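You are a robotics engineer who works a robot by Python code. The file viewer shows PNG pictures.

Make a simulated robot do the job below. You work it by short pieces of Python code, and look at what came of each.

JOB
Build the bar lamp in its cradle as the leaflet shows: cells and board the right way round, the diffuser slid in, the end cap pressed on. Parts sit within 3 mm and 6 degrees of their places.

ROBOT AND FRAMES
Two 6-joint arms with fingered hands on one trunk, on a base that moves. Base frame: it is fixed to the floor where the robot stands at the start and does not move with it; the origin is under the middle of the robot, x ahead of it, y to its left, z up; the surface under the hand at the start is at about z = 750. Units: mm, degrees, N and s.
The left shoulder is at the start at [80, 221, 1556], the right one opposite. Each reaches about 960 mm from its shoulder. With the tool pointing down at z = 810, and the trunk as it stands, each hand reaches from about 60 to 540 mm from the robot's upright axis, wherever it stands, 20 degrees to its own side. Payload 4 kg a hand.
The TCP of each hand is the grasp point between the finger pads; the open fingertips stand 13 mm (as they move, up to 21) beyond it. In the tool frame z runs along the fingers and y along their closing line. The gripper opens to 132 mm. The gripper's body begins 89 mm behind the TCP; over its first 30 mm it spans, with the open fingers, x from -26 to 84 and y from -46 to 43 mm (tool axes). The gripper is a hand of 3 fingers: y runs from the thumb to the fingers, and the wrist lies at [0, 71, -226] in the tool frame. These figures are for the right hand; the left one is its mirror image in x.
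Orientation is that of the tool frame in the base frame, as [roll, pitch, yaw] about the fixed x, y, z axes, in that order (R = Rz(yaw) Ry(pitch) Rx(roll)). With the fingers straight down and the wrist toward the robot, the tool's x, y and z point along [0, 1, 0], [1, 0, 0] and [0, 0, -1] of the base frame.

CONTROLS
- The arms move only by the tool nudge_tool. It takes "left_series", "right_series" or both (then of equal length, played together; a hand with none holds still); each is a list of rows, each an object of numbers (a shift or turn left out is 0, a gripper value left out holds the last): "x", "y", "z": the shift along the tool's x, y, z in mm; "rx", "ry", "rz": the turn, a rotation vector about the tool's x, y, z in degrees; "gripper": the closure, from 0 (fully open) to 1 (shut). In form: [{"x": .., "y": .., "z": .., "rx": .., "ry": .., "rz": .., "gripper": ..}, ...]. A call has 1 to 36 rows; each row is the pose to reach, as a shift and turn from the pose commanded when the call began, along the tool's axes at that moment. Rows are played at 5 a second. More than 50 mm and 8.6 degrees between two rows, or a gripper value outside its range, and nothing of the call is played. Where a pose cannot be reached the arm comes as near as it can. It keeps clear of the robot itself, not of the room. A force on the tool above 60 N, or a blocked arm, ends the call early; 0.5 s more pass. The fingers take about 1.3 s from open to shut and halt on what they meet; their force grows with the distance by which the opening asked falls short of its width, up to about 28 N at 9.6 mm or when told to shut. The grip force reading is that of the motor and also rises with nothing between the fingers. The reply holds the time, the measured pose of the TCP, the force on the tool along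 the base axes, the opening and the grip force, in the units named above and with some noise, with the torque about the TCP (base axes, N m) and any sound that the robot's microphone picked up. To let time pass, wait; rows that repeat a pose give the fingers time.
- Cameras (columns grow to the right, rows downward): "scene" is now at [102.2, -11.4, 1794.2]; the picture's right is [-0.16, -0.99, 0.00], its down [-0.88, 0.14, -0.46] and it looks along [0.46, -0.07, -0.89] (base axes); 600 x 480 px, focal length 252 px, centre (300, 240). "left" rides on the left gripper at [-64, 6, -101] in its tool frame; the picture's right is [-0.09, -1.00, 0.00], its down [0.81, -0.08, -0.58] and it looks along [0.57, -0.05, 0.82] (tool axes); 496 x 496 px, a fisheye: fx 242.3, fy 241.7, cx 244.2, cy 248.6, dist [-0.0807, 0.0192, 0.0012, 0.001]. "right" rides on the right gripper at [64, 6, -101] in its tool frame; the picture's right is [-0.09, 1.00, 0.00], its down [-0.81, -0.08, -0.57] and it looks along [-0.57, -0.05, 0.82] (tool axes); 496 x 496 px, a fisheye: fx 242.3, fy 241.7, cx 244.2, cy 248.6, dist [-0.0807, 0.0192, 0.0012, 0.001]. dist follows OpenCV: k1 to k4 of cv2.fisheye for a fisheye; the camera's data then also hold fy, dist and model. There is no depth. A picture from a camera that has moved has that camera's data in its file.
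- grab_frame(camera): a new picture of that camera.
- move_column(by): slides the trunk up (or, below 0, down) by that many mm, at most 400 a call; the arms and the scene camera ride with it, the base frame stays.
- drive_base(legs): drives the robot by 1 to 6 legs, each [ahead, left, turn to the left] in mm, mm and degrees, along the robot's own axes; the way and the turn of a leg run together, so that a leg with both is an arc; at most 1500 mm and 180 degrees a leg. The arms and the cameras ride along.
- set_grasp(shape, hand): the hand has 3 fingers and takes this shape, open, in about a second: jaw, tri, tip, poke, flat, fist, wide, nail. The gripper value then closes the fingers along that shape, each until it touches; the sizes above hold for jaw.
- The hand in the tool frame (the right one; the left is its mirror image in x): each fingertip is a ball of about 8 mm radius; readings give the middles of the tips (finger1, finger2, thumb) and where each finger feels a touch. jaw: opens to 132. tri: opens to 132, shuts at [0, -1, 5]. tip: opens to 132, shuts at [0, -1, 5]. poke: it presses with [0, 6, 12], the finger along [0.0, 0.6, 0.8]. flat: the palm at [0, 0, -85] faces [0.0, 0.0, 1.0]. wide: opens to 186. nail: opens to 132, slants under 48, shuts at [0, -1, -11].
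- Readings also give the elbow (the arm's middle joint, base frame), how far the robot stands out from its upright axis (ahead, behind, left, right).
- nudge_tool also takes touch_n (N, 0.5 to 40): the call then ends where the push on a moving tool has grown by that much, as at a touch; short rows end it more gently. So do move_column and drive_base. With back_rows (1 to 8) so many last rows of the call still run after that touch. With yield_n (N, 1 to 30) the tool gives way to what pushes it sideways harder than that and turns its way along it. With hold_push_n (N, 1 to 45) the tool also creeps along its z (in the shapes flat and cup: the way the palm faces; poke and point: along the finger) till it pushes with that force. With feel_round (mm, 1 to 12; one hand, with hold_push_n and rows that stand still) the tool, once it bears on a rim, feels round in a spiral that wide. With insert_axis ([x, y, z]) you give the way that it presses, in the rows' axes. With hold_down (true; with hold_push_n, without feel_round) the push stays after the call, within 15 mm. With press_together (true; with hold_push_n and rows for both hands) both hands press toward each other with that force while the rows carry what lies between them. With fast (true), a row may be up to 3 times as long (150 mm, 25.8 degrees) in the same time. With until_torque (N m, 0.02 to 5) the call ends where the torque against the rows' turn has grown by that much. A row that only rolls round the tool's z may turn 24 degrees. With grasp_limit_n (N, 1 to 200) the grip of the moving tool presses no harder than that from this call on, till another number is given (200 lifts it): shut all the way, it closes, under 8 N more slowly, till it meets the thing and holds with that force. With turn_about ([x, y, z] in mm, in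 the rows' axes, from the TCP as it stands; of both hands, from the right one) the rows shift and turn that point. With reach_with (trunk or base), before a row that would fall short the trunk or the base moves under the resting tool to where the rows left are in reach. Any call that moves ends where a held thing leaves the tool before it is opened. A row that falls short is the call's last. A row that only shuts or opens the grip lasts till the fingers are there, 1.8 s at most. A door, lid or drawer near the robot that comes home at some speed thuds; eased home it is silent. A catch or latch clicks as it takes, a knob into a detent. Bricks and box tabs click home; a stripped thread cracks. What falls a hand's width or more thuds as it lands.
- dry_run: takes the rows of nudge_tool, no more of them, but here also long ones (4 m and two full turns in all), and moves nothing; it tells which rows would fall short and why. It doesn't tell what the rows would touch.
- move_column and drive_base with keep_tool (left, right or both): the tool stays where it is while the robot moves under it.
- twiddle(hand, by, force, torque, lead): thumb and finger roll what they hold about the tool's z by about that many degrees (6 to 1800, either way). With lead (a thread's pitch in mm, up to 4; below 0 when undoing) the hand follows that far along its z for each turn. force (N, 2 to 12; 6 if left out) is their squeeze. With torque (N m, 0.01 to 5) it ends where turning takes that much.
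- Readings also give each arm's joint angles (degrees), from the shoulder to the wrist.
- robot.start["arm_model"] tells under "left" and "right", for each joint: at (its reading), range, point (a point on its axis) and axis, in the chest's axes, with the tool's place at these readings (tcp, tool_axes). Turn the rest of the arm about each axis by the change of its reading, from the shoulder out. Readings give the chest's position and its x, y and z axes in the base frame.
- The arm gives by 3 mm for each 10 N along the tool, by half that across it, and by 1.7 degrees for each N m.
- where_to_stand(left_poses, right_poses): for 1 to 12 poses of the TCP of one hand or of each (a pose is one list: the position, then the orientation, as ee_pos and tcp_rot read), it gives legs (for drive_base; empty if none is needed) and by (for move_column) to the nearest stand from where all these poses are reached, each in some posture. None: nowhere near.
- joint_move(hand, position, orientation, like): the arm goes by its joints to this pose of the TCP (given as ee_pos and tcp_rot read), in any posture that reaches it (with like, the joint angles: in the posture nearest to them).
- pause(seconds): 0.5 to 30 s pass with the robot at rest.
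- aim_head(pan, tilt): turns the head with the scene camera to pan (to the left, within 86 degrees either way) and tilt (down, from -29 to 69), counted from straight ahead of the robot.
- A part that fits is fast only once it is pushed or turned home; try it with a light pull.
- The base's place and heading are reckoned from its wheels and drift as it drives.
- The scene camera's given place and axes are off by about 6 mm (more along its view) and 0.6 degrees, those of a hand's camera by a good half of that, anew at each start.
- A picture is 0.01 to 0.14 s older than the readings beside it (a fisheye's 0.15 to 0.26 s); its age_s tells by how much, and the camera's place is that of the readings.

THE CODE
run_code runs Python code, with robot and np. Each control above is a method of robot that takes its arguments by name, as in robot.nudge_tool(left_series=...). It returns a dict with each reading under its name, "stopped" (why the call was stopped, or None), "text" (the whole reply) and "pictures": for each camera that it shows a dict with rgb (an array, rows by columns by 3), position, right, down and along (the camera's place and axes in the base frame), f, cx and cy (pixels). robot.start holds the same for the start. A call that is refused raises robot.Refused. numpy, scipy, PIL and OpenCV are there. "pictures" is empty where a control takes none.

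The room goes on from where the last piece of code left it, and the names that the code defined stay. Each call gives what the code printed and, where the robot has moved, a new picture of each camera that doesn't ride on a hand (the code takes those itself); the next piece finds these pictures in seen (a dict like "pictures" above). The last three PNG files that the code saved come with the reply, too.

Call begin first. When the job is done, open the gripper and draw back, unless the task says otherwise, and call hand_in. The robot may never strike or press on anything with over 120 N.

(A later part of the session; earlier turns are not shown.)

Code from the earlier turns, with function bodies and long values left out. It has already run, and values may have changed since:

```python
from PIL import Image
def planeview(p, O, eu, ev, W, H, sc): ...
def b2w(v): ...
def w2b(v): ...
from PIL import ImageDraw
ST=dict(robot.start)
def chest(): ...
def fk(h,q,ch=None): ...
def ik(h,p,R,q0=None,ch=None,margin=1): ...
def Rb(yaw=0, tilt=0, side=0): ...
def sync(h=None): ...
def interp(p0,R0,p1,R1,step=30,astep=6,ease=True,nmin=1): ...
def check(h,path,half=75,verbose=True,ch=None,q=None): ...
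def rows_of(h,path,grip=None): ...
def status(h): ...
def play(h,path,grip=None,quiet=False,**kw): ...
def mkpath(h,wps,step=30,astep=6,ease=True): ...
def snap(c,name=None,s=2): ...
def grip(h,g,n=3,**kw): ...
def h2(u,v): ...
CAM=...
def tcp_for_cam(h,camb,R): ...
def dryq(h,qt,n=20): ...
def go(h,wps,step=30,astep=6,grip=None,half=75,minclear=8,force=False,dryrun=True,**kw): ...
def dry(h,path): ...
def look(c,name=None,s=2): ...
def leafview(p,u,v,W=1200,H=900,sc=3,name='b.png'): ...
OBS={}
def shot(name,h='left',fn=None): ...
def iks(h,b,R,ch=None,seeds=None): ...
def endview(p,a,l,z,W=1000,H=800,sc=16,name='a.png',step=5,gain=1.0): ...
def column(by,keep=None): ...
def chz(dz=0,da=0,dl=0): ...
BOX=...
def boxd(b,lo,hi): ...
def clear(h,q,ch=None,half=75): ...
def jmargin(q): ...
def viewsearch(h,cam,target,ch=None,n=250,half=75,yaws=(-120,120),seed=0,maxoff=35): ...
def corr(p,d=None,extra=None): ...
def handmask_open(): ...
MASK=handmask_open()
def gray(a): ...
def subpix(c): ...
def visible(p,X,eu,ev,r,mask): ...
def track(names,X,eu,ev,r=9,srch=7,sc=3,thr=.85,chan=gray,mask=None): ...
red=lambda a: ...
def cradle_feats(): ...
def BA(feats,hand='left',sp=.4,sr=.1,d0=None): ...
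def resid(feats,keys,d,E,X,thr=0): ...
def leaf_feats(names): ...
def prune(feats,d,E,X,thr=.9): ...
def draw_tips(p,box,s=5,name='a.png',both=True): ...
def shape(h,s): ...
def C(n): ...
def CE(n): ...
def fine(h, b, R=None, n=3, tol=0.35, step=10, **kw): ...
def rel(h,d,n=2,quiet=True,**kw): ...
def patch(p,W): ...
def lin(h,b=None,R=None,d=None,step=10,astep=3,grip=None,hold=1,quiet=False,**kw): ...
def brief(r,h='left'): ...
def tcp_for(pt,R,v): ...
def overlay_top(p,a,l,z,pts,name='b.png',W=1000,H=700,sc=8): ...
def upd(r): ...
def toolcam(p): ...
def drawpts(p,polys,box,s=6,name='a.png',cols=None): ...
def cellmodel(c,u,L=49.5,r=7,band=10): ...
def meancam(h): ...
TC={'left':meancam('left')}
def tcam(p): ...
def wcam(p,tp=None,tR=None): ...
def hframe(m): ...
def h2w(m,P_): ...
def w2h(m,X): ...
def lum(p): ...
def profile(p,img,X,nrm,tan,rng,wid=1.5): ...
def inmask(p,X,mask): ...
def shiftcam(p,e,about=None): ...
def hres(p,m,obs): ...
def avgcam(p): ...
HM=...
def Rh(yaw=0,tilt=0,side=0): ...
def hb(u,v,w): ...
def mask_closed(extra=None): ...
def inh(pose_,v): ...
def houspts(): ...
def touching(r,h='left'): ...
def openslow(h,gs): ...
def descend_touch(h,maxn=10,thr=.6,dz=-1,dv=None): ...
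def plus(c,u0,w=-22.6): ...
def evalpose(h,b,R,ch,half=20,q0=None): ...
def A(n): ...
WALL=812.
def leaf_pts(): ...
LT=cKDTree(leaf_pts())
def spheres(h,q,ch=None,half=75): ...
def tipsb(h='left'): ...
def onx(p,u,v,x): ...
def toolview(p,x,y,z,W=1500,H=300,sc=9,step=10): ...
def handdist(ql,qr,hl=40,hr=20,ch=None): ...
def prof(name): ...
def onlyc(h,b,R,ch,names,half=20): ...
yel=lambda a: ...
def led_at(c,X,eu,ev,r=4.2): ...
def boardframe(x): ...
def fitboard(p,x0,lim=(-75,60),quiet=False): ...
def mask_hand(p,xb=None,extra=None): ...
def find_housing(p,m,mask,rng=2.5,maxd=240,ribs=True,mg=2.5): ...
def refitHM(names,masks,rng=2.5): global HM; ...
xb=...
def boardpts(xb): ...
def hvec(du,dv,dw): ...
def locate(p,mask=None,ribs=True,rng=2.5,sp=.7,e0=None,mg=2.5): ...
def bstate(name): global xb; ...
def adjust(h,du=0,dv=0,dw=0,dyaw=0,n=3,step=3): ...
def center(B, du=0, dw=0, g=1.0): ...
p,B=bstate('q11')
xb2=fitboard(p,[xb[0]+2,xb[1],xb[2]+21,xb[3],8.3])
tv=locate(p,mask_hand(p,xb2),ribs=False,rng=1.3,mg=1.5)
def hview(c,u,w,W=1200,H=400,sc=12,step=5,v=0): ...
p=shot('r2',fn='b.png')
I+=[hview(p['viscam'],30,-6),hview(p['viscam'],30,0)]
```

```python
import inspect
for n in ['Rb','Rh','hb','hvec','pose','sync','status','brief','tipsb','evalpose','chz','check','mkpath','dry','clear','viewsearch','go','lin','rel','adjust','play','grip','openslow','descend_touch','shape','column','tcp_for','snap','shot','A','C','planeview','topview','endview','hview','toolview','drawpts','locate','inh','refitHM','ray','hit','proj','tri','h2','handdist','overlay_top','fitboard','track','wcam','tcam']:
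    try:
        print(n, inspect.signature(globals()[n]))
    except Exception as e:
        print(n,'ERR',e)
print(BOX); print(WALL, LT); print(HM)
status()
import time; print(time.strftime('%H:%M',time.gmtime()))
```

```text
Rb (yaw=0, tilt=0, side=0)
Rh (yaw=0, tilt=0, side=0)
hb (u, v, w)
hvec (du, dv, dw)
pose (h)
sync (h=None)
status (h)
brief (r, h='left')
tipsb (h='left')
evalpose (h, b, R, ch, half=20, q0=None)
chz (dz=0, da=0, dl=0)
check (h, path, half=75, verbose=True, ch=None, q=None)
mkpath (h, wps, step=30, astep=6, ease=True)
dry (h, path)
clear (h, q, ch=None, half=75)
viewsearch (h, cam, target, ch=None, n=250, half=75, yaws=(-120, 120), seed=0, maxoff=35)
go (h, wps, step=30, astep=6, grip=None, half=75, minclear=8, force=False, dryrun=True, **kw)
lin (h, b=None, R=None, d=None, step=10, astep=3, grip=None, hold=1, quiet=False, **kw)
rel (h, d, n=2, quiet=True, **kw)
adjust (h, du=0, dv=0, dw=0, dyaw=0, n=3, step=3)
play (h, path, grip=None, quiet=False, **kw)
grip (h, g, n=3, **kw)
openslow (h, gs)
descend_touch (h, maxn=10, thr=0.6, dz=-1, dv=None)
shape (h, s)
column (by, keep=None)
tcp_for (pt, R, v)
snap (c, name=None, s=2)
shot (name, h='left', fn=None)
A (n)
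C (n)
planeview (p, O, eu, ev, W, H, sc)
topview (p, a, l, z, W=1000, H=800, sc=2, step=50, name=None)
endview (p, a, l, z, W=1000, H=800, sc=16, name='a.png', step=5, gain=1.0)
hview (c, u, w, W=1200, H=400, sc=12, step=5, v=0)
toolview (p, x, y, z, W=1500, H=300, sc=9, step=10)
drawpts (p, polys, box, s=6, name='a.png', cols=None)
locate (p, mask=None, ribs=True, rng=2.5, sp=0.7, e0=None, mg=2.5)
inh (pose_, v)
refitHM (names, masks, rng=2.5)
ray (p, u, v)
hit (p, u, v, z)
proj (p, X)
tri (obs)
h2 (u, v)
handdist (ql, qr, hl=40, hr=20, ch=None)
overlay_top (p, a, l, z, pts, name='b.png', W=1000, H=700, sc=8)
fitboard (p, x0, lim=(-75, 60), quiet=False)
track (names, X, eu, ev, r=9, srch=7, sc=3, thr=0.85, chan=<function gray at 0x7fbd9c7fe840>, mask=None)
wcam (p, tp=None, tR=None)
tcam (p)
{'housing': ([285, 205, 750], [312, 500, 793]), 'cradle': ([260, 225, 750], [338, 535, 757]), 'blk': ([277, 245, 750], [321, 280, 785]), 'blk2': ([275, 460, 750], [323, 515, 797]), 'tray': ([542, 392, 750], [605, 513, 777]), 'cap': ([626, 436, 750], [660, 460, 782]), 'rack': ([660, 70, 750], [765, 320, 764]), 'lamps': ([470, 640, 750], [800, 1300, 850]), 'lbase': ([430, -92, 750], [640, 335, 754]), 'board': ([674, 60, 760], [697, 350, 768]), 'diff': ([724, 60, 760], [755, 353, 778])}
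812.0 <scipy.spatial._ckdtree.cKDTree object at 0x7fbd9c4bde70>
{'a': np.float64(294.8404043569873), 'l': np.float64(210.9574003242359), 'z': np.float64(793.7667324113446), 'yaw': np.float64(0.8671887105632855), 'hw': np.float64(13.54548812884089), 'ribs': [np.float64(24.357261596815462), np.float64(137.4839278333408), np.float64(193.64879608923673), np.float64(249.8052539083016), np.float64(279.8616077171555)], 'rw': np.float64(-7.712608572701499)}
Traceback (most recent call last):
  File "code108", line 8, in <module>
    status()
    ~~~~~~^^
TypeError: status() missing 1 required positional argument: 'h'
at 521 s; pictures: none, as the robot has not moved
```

```python
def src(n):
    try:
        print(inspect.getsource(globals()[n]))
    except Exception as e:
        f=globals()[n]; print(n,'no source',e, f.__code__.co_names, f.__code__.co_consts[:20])
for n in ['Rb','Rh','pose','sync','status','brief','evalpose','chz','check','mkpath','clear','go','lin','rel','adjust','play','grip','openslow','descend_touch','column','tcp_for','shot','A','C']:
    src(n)
```

```text
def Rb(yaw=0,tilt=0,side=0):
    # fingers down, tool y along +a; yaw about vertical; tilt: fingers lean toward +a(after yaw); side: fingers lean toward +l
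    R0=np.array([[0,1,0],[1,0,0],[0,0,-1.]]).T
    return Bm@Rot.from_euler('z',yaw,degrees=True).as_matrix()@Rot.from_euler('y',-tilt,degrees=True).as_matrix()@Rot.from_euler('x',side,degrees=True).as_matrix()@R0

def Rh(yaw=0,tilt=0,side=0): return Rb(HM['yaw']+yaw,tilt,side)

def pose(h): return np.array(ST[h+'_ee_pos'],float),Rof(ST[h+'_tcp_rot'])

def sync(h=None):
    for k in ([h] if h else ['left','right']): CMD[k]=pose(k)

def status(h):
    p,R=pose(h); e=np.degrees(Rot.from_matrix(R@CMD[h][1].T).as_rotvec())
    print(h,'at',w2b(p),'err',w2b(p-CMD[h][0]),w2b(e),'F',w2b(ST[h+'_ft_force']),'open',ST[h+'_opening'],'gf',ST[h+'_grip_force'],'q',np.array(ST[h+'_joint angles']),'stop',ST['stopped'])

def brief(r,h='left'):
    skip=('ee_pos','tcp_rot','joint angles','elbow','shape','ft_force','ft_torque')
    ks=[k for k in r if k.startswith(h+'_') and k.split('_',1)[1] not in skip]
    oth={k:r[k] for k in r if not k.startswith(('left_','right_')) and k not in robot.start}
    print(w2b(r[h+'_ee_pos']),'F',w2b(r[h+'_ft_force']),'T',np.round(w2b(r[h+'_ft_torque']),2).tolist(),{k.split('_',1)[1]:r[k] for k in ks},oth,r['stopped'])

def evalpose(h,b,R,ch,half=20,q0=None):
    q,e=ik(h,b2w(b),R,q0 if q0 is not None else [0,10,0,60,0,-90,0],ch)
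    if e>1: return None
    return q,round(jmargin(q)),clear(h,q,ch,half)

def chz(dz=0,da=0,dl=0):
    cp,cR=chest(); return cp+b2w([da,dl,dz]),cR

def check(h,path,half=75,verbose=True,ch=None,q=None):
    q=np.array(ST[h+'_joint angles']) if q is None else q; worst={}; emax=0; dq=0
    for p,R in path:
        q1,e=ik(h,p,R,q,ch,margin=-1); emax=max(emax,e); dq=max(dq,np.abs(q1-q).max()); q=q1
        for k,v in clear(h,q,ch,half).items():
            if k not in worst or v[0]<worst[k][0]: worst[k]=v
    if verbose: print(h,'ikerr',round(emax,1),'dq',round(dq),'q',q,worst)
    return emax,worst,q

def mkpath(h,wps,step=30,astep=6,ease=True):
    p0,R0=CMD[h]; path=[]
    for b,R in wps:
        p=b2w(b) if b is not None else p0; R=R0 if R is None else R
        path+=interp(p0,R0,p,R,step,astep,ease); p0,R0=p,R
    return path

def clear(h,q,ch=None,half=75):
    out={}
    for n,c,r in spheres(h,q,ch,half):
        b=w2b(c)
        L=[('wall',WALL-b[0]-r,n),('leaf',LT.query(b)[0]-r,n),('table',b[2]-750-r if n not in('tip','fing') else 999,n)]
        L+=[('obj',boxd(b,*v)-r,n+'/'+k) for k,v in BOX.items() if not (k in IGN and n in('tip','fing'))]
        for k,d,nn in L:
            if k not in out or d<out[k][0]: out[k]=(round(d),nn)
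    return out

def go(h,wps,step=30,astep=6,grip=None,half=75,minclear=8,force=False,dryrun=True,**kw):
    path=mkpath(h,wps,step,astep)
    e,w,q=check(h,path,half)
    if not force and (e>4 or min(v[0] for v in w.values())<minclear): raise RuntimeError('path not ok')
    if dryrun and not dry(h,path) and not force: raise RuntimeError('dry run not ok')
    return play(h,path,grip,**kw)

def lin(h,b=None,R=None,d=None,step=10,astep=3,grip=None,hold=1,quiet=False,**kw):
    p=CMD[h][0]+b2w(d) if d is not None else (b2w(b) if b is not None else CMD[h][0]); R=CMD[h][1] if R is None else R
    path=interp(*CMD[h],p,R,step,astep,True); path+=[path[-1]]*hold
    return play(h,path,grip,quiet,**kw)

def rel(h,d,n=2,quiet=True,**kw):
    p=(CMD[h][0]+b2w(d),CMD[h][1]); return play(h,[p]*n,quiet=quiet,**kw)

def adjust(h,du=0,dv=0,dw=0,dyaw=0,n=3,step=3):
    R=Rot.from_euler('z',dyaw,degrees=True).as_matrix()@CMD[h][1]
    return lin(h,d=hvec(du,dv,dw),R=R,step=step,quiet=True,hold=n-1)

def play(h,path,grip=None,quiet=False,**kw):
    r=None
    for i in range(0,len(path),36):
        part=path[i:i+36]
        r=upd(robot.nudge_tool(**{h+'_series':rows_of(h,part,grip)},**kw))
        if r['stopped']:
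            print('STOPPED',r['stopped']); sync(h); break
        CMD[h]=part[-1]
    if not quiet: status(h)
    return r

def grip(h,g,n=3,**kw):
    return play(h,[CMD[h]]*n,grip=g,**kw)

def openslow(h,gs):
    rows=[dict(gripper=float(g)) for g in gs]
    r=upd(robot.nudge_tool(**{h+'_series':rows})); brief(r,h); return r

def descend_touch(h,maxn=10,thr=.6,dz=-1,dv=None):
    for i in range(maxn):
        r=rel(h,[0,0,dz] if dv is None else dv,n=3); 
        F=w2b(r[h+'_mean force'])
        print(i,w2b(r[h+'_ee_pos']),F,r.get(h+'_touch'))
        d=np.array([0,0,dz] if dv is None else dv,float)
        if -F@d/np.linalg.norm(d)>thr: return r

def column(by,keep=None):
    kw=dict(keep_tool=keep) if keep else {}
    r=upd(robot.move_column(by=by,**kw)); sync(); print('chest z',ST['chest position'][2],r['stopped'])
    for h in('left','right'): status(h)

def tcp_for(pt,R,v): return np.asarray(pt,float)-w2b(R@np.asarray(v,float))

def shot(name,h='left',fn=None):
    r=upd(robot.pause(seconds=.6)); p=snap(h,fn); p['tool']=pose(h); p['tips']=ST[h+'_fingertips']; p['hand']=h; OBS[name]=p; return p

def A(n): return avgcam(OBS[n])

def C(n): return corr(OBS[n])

at 521 s; pictures: none, as the robot has not moved
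```

```python
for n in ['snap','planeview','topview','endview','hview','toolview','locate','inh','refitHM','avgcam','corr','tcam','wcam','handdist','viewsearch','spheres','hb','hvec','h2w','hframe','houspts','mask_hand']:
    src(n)
p=shot('s0','left','a.png'); snap('scene','b.png')
```

```text
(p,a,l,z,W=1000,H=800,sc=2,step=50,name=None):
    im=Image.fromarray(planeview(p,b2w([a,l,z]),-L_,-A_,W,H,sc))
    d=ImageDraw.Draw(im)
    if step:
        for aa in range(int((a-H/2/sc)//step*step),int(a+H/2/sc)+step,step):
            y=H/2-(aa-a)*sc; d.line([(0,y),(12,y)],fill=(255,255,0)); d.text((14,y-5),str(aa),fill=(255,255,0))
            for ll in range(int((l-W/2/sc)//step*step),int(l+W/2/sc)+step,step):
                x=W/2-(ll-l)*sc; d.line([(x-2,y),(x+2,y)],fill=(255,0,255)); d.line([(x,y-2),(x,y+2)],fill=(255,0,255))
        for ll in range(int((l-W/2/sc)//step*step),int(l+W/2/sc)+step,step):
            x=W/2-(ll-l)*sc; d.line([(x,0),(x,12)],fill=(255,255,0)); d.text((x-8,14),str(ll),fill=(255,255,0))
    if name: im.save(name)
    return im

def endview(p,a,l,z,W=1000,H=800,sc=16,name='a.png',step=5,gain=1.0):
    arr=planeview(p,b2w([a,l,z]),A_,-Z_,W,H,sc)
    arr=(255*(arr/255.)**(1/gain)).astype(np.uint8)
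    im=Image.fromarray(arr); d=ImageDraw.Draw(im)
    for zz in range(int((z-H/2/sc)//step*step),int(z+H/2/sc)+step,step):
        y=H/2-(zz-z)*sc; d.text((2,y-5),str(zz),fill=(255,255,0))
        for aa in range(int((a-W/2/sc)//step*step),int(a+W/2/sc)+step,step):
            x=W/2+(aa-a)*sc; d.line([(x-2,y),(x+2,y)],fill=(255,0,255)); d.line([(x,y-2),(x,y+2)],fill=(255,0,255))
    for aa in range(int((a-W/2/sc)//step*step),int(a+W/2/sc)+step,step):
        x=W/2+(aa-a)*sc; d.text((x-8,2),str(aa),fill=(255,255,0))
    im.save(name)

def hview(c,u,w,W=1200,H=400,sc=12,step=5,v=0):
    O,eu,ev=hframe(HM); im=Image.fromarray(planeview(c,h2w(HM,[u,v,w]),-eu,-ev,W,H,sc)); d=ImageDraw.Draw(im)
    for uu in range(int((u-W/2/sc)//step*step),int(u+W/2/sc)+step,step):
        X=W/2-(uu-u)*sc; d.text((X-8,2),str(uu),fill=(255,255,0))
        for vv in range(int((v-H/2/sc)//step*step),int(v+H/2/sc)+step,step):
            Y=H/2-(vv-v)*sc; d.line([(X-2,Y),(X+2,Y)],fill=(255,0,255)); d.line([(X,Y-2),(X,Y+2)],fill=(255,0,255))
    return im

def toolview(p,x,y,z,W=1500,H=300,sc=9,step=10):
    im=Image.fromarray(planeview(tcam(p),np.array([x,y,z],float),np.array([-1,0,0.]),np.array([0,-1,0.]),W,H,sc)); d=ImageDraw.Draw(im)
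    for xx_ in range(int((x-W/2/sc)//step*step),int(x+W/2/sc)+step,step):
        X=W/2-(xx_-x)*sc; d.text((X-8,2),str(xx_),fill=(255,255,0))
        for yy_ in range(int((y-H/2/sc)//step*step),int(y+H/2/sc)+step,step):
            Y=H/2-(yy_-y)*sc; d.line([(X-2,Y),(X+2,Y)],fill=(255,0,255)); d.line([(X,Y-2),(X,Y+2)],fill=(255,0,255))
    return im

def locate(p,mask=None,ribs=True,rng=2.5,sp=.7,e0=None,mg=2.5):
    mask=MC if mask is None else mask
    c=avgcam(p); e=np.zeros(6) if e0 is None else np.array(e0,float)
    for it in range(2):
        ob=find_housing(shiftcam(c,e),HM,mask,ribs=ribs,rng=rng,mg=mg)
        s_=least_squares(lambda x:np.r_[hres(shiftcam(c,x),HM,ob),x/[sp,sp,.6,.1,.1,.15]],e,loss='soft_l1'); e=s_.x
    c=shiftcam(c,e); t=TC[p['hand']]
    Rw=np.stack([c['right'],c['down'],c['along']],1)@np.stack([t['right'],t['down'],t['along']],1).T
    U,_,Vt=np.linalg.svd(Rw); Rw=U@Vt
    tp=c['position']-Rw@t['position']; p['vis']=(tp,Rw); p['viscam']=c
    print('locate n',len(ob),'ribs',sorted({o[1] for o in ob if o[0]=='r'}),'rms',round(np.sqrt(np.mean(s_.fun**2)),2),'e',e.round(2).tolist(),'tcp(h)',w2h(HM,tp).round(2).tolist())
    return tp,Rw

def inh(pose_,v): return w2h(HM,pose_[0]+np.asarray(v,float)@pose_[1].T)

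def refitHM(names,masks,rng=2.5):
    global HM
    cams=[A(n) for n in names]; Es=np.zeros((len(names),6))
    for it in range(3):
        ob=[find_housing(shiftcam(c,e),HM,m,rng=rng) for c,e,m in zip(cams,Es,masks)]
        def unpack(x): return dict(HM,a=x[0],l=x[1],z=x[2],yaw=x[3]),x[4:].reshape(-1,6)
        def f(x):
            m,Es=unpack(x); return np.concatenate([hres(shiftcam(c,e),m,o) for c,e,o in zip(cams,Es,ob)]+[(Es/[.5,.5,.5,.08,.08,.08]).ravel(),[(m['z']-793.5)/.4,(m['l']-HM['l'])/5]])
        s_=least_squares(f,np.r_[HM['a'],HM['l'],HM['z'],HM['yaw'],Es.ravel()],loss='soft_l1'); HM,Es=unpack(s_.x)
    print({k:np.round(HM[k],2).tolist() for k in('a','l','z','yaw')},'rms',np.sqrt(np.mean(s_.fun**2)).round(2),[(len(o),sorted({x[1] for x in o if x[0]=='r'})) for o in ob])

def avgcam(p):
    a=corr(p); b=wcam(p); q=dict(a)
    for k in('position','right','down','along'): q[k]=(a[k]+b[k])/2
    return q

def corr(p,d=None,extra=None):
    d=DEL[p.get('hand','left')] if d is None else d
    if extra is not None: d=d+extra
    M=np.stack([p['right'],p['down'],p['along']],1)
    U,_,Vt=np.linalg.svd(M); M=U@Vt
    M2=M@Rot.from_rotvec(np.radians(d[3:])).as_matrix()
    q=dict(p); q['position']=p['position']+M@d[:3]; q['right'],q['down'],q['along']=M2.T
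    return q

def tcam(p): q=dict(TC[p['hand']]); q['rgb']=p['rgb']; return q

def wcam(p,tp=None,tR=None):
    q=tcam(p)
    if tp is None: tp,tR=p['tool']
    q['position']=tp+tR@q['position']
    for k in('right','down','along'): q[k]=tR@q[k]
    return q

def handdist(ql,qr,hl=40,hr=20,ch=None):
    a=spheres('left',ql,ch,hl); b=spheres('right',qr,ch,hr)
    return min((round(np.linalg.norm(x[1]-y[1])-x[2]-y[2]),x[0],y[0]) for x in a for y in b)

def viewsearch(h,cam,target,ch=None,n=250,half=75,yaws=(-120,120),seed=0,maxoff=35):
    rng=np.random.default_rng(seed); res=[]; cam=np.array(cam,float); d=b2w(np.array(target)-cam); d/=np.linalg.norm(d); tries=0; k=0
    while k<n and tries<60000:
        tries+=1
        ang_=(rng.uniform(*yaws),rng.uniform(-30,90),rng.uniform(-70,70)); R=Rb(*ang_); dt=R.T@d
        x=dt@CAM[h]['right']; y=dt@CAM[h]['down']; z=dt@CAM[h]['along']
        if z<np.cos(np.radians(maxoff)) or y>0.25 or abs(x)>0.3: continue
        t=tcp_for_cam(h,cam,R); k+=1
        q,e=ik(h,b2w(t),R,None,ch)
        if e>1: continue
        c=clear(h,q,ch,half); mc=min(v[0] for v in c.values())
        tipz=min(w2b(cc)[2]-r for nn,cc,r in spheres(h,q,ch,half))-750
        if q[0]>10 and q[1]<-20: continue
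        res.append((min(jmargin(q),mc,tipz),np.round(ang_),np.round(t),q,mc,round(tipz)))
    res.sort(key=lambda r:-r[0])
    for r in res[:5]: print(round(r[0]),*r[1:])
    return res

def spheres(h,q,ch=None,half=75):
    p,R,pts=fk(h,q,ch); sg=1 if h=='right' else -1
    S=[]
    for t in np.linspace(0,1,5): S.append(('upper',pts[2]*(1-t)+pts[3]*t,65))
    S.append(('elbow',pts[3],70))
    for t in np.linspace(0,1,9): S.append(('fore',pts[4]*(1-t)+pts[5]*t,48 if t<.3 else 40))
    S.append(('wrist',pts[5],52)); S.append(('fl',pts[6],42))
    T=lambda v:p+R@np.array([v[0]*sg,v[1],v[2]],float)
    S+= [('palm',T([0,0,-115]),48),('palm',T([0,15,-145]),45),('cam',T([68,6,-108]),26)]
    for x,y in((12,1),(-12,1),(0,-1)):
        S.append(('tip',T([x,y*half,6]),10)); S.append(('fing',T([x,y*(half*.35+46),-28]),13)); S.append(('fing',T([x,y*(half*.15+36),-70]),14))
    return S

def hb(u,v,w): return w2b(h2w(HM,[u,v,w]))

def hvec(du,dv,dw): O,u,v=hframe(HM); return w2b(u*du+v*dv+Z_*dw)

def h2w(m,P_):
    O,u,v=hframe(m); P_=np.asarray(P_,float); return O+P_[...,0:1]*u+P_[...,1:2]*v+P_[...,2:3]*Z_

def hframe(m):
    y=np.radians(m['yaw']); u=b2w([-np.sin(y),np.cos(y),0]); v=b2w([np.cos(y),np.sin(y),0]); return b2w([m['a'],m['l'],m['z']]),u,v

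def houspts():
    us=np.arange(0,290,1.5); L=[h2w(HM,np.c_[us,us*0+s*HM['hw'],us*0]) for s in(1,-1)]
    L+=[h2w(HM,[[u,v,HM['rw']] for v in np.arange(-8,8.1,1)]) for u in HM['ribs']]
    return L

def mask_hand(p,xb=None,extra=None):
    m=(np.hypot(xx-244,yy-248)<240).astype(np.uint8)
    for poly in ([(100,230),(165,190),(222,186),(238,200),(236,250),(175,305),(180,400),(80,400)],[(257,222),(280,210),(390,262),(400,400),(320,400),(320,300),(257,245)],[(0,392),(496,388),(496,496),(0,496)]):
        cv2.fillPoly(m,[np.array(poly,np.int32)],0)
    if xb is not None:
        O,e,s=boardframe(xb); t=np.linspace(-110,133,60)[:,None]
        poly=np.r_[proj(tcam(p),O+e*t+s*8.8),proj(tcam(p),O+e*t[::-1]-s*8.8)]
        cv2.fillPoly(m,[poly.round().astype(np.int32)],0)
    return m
at 522 s; pictures: scene, a.png, b.png
```

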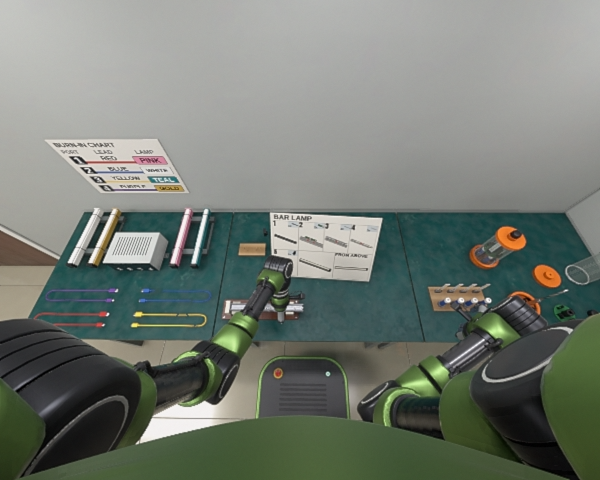

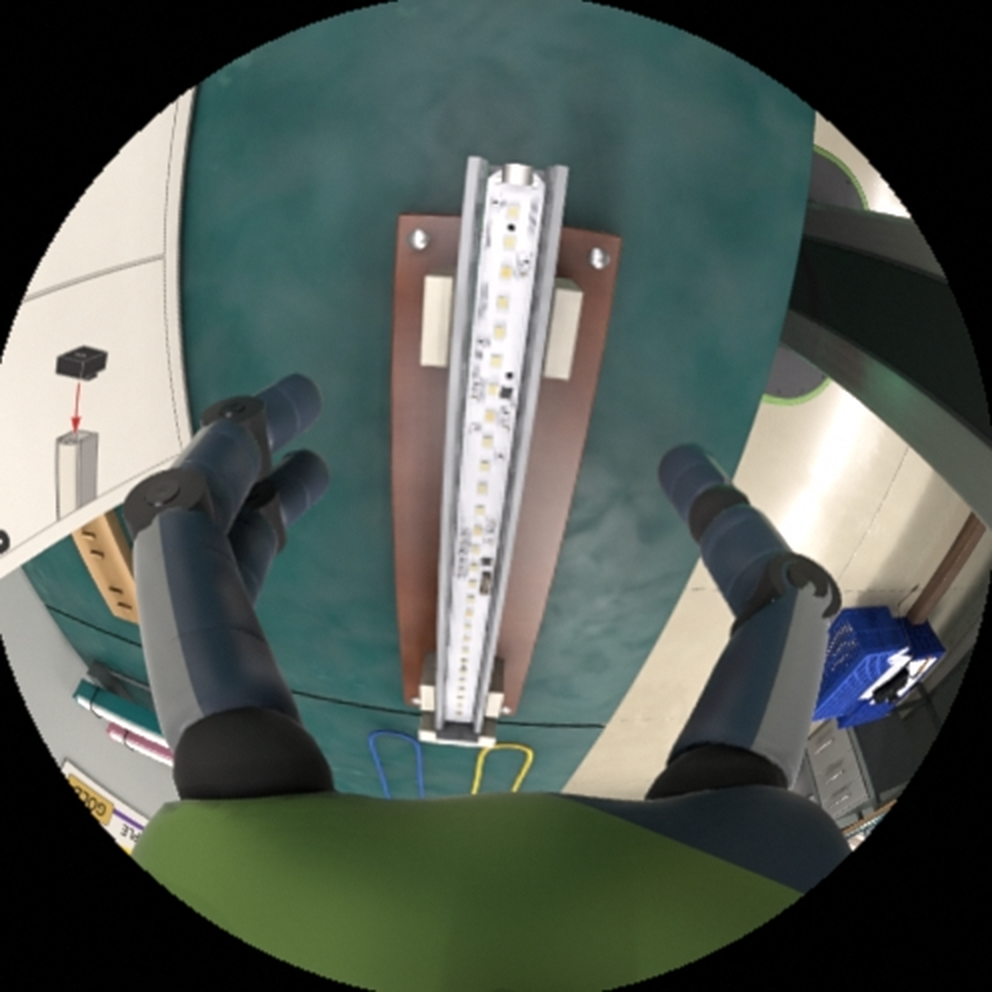

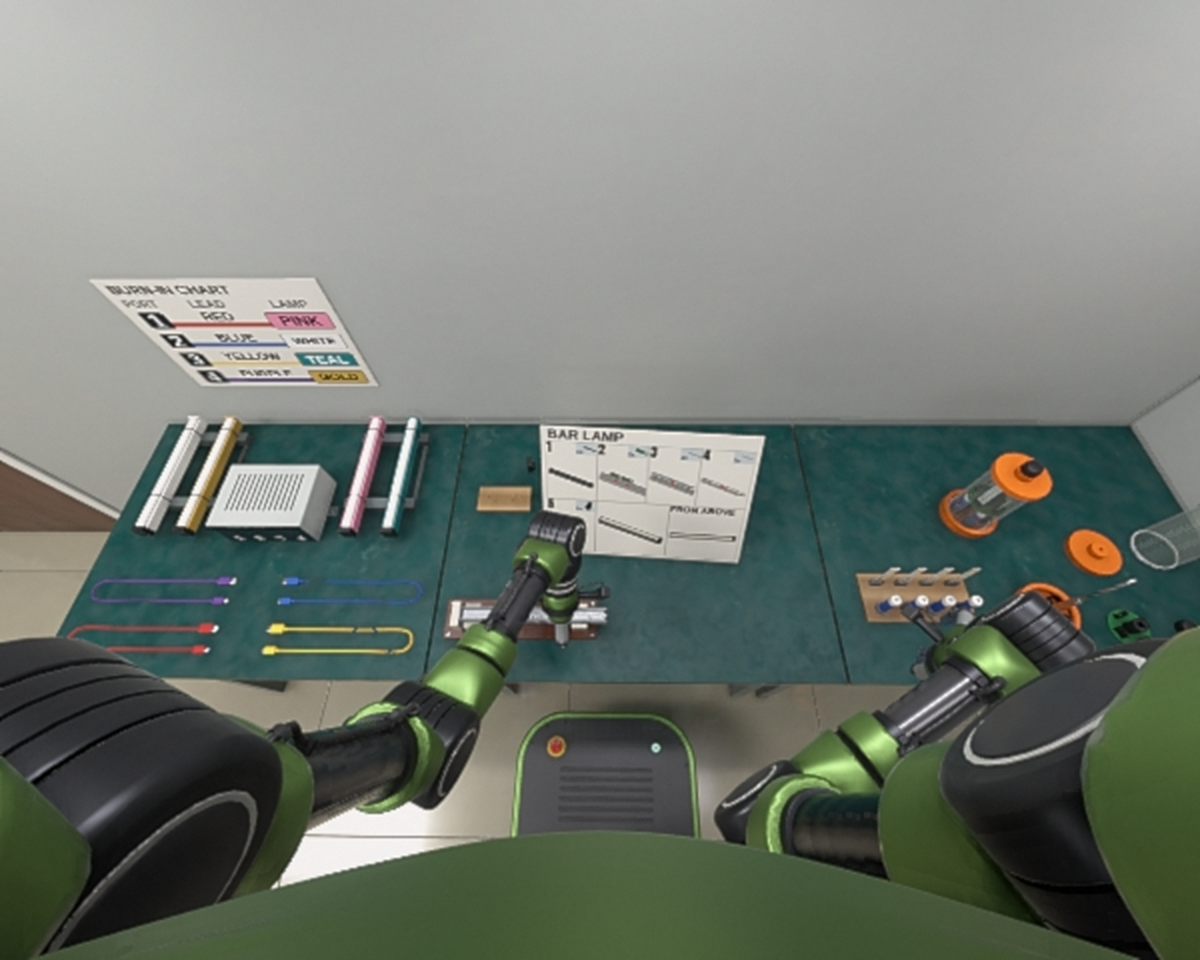

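```python
for k,p in OBS.items():
    try:
        print(k,p['hand'],w2b(p['tool'][0]).round(0).tolist(),end=' | ')
    except Exception as e: print(k,'?',end=' | ')
print(); print(CAM['right'], TC['left'].keys())
print(ST.keys())
```

```text
h1 left [301.0, 461.0, 839.0] | h2 left [301.0, 381.0, 839.0] | h3 left [299.0, 300.0, 837.0] | h4 left [300.0, 220.0, 837.0] | e1 left [299.0, 244.0, 803.0] | e2 left [284.0, 277.0, 801.0] | h5 left [291.0, 260.0, 822.0] | h6 left [299.0, 281.0, 837.0] | h7 left [298.0, 300.0, 837.0] | V1 ? | V2 ? | V3 ? | V4 ? | tmp left [557.0, 429.0, 801.0] | t1 left [575.0, 469.0, 850.0] | t2 left [640.0, 478.0, 858.0] | t3 left [566.0, 499.0, 844.0] | t4 left [581.0, 490.0, 838.0] | a1 left [557.0, 428.0, 801.0] | r0 left [557.0, 430.0, 801.0] | a2 left [559.0, 427.0, 776.0] | a3 left [558.0, 427.0, 778.0] | a4 ? | a5 ? | a6 left [558.0, 427.0, 779.0] | a7 left [558.0, 427.0, 779.0] | b1 left [592.0, 483.0, 790.0] | b2 left [592.0, 482.0, 777.0] | b3 left [591.0, 481.0, 778.0] | b4 left [591.0, 480.0, 781.0] | b5 left [591.0, 481.0, 831.0] | p1 left [294.0, 435.0, 825.0] | p2 left [294.0, 434.0, 814.0] | p3 left [295.0, 434.0, 810.0] | p4 left [295.0, 434.0, 810.0] | p5 left [295.0, 434.0, 810.0] | c1 left [488.0, 430.0, 794.0] | c2 left [490.0, 428.0, 773.0] | p6 left [296.0, 379.0, 820.0] | p7 left [299.0, 377.0, 813.0] | p8 left [297.0, 377.0, 808.0] | p9 left [298.0, 378.0, 807.0] | h8 left [296.0, 492.0, 830.0] | h9 left [300.0, 561.0, 833.0] | w1 left [588.0, 539.0, 931.0] | w2 left [700.0, 579.0, 930.0] | k1 left [689.0, 440.0, 836.0] | k2 left [711.0, 345.0, 814.0] | k3 left [728.0, 285.0, 802.0] | k4 left [685.0, 328.0, 791.0] | k5 left [684.0, 280.0, 784.0] | k6 left [684.0, 280.0, 775.0] | k7 left [683.0, 282.0, 768.0] | k8 left [685.0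, 280.0, 767.0] | k9 left [685.0, 280.0, 767.0] | k10 left [684.0, 281.0, 772.0] | k11 left [685.0, 281.0, 768.0] | f1 left [724.0, 143.0, 1121.0] | f2 left [738.0, 105.0, 1121.0] | f3 left [738.0, 105.0, 1121.0] | f4 left [738.0, 105.0, 1121.0] | k12 left [681.0, 214.0, 779.0] | k13 left [684.0, 214.0, 770.0] | k14 left [684.0, 214.0, 770.0] | k15 left [684.0, 215.0, 774.0] | k16 left [687.0, 278.0, 802.0] | k17 left [685.0, 495.0, 826.0] | k18 left [399.0, 525.0, 855.0] | q1 left [318.0, 345.0, 847.0] | q2 left [316.0, 345.0, 833.0] | q3 left [274.0, 344.0, 833.0] | q4 left [292.0, 340.0, 839.0] | q5 left [293.0, 343.0, 830.0] | q6 left [292.0, 343.0, 826.0] | q7 left [293.0, 342.0, 820.0] | q8 left [293.0, 344.0, 818.0] | q9 left [292.0, 348.0, 818.0] | q10 left [292.0, 346.0, 815.0] | q11 left [293.0, 345.0, 815.0] | q12 left [293.0, 345.0, 815.0] | r1 left [293.0, 544.0, 831.0] | r2 left [291.0, 290.0, 826.0] | s0 left [291.0, 290.0, 826.0] | 
{'pos': array([  64.,    6., -101.]), 'along': array([-0.6, -0.1,  0.8]), 'right': array([-0.1,  1. ,  0. ]), 'down': array([-0.8, -0.1, -0.6])} dict_keys(['position', 'right', 'down', 'along', 'f', 'cx', 'cy', 'fy', 'dist', 'model', 'age_s', 'rgb', 'tool', 'tips', 'hand'])
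dict_keys(['stopped', 'text', 'time_s', 'left_ee_pos', 'left_tcp_rot', 'left_ft_force', 'left_mean force', 'left_ft_torque', 'left_opening', 'left_grip_force', 'left_shape', 'left_fingertips', 'left_joint angles', 'left_elbow', 'right_ee_pos', 'right_tcp_rot', 'right_ft_force', 'right_mean force', 'right_ft_torque', 'right_opening', 'right_grip_force', 'right_shape', 'right_fingertips', 'right_joint angles', 'right_elbow', 'trunk travel left (down, up)', 'robot x, y, heading', 'stands out', 'chest position', 'chest axes', 'head pan, tilt'])
at 522 s; pictures: none, as the robot has not moved
```

```python
def big(n,s=2): return Image.fromarray(OBS[n]['rgb']).resize((496*s,496*s),Image.BICUBIC)
big('k3').save('a.png'); big('k14').save('b.png'); big('f2').save('c.png')
```

```text
at 522 s; pictures: a.png, b.png, c.png
```

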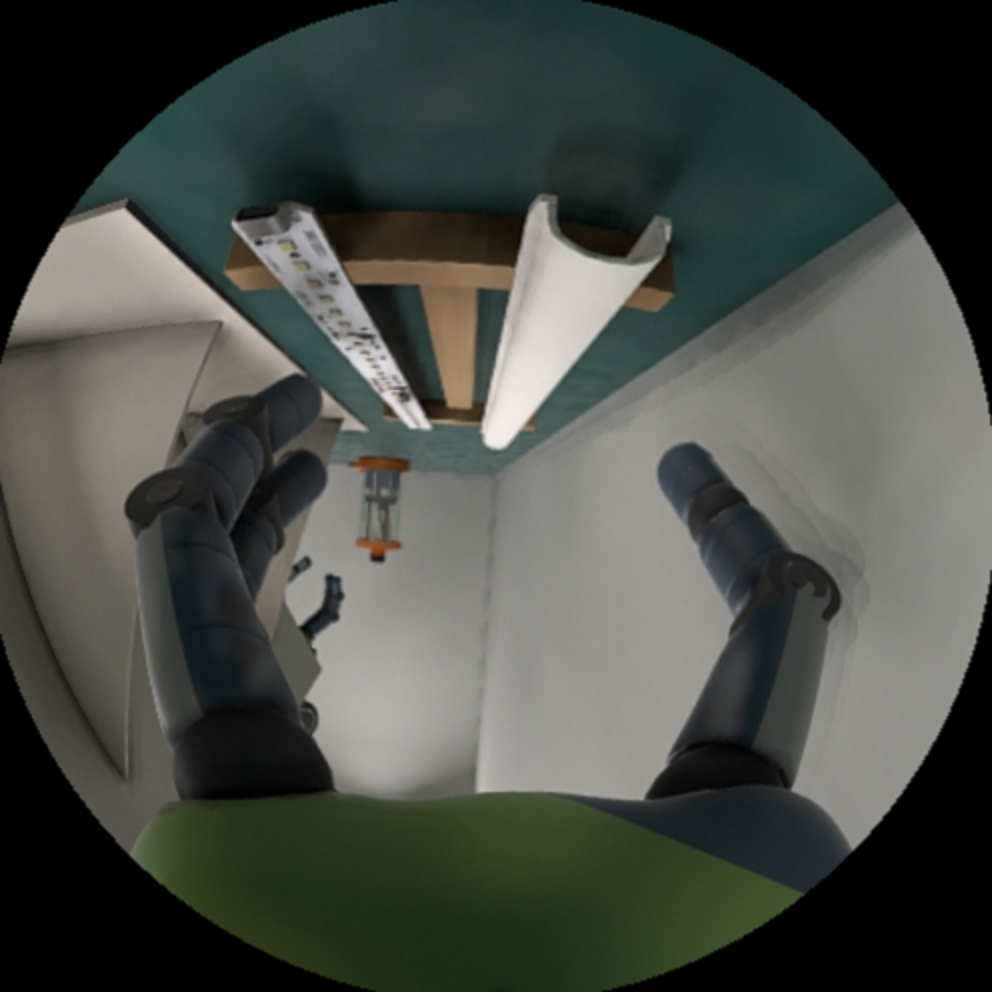

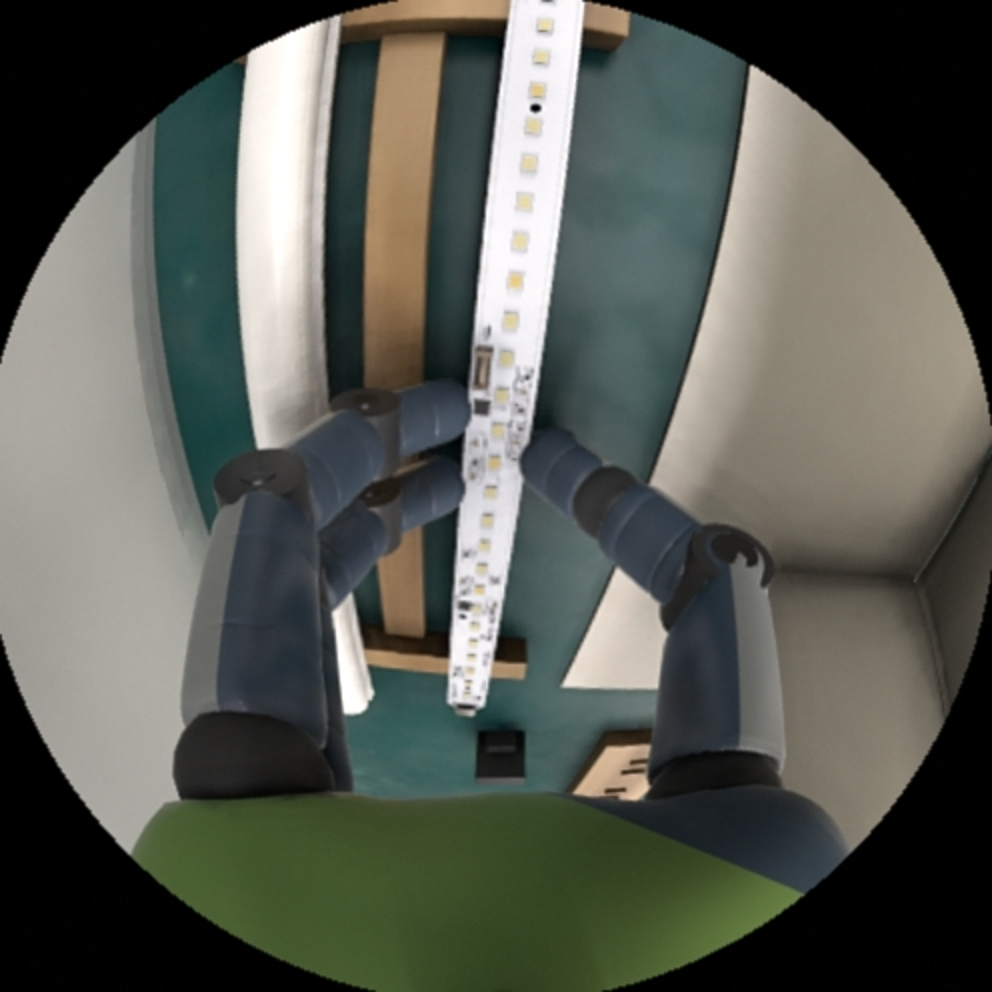

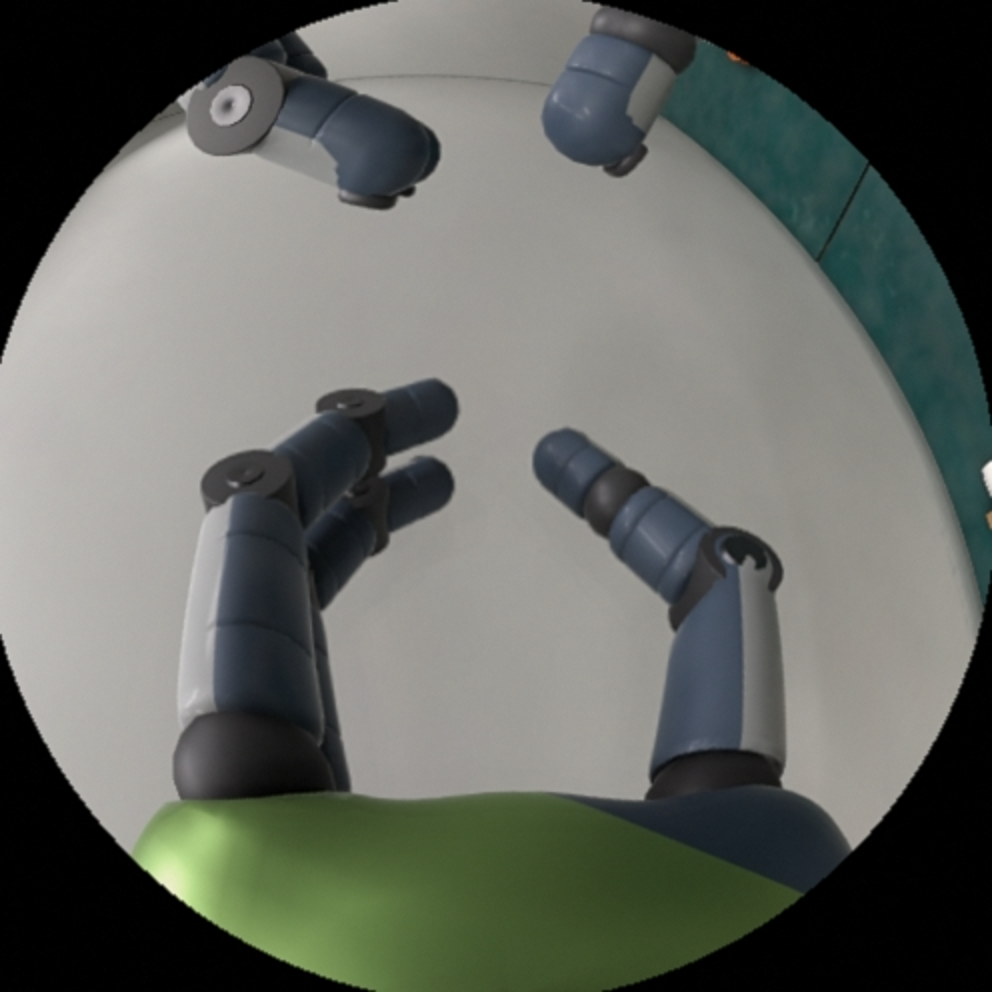

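```python
endview(A('k3'),738,345,768,W=1000,H=600,sc=24,name='a.png',step=2)
endview(A('k2'),738,345,768,W=1000,H=600,sc=24,name='b.png',step=2)
print(w2b(OBS['k3']['position']), w2b(OBS['k2']['position']))
print(w2b(chest()[0]))
for dl in (0,50):
  for dz in (-60,-30,0,30):
    for l in (280,250,200):
        ch=chz(dz,284,4+dl)
        for q0 in ([0,10,0,60,0,-90,0],):
            Ls=iks('left',b2w([738.5,l,776]),Rb(180,2.5),ch) if False else None
            r=evalpose('left',[738.5,l,776],Rb(180,2.5),ch,half=28,q0=q0)
            print(dl,dz,l,r)
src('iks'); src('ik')
```

```text
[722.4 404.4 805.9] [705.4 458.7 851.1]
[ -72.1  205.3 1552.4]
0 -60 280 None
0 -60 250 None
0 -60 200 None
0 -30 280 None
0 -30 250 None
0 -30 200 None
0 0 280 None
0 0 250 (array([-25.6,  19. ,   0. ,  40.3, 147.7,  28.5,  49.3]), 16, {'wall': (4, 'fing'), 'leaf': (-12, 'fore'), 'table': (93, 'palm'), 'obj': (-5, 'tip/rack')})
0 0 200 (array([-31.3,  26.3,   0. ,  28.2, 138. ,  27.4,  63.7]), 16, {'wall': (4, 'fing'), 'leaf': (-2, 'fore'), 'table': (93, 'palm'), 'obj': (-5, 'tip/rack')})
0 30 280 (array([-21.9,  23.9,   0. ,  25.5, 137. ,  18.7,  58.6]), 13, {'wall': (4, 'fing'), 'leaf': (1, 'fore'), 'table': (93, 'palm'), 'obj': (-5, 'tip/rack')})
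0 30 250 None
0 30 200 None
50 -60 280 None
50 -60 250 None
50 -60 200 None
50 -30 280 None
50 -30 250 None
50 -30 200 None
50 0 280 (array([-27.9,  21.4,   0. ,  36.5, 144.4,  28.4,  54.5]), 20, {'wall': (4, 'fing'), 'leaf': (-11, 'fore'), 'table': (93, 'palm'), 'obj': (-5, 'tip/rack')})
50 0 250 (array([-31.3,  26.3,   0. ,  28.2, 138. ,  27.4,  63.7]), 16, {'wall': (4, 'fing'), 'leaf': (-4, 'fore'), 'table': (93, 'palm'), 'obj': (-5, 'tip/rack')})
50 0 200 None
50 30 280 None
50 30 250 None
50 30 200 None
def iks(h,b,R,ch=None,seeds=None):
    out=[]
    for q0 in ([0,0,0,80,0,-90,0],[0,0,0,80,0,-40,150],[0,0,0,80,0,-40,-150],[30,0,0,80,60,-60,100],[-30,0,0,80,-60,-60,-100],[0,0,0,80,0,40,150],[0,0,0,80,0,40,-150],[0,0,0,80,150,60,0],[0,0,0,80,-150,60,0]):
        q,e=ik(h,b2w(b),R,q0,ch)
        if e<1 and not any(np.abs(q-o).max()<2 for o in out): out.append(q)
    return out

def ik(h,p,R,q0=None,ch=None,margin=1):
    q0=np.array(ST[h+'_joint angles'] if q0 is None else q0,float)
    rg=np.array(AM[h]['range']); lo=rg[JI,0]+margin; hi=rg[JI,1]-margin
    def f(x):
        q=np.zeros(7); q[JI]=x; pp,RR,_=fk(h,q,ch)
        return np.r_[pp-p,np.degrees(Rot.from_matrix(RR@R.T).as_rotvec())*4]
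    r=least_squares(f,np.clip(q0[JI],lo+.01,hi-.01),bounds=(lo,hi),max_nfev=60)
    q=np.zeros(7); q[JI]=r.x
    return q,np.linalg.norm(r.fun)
at 522 s; pictures: a.png, b.png
```

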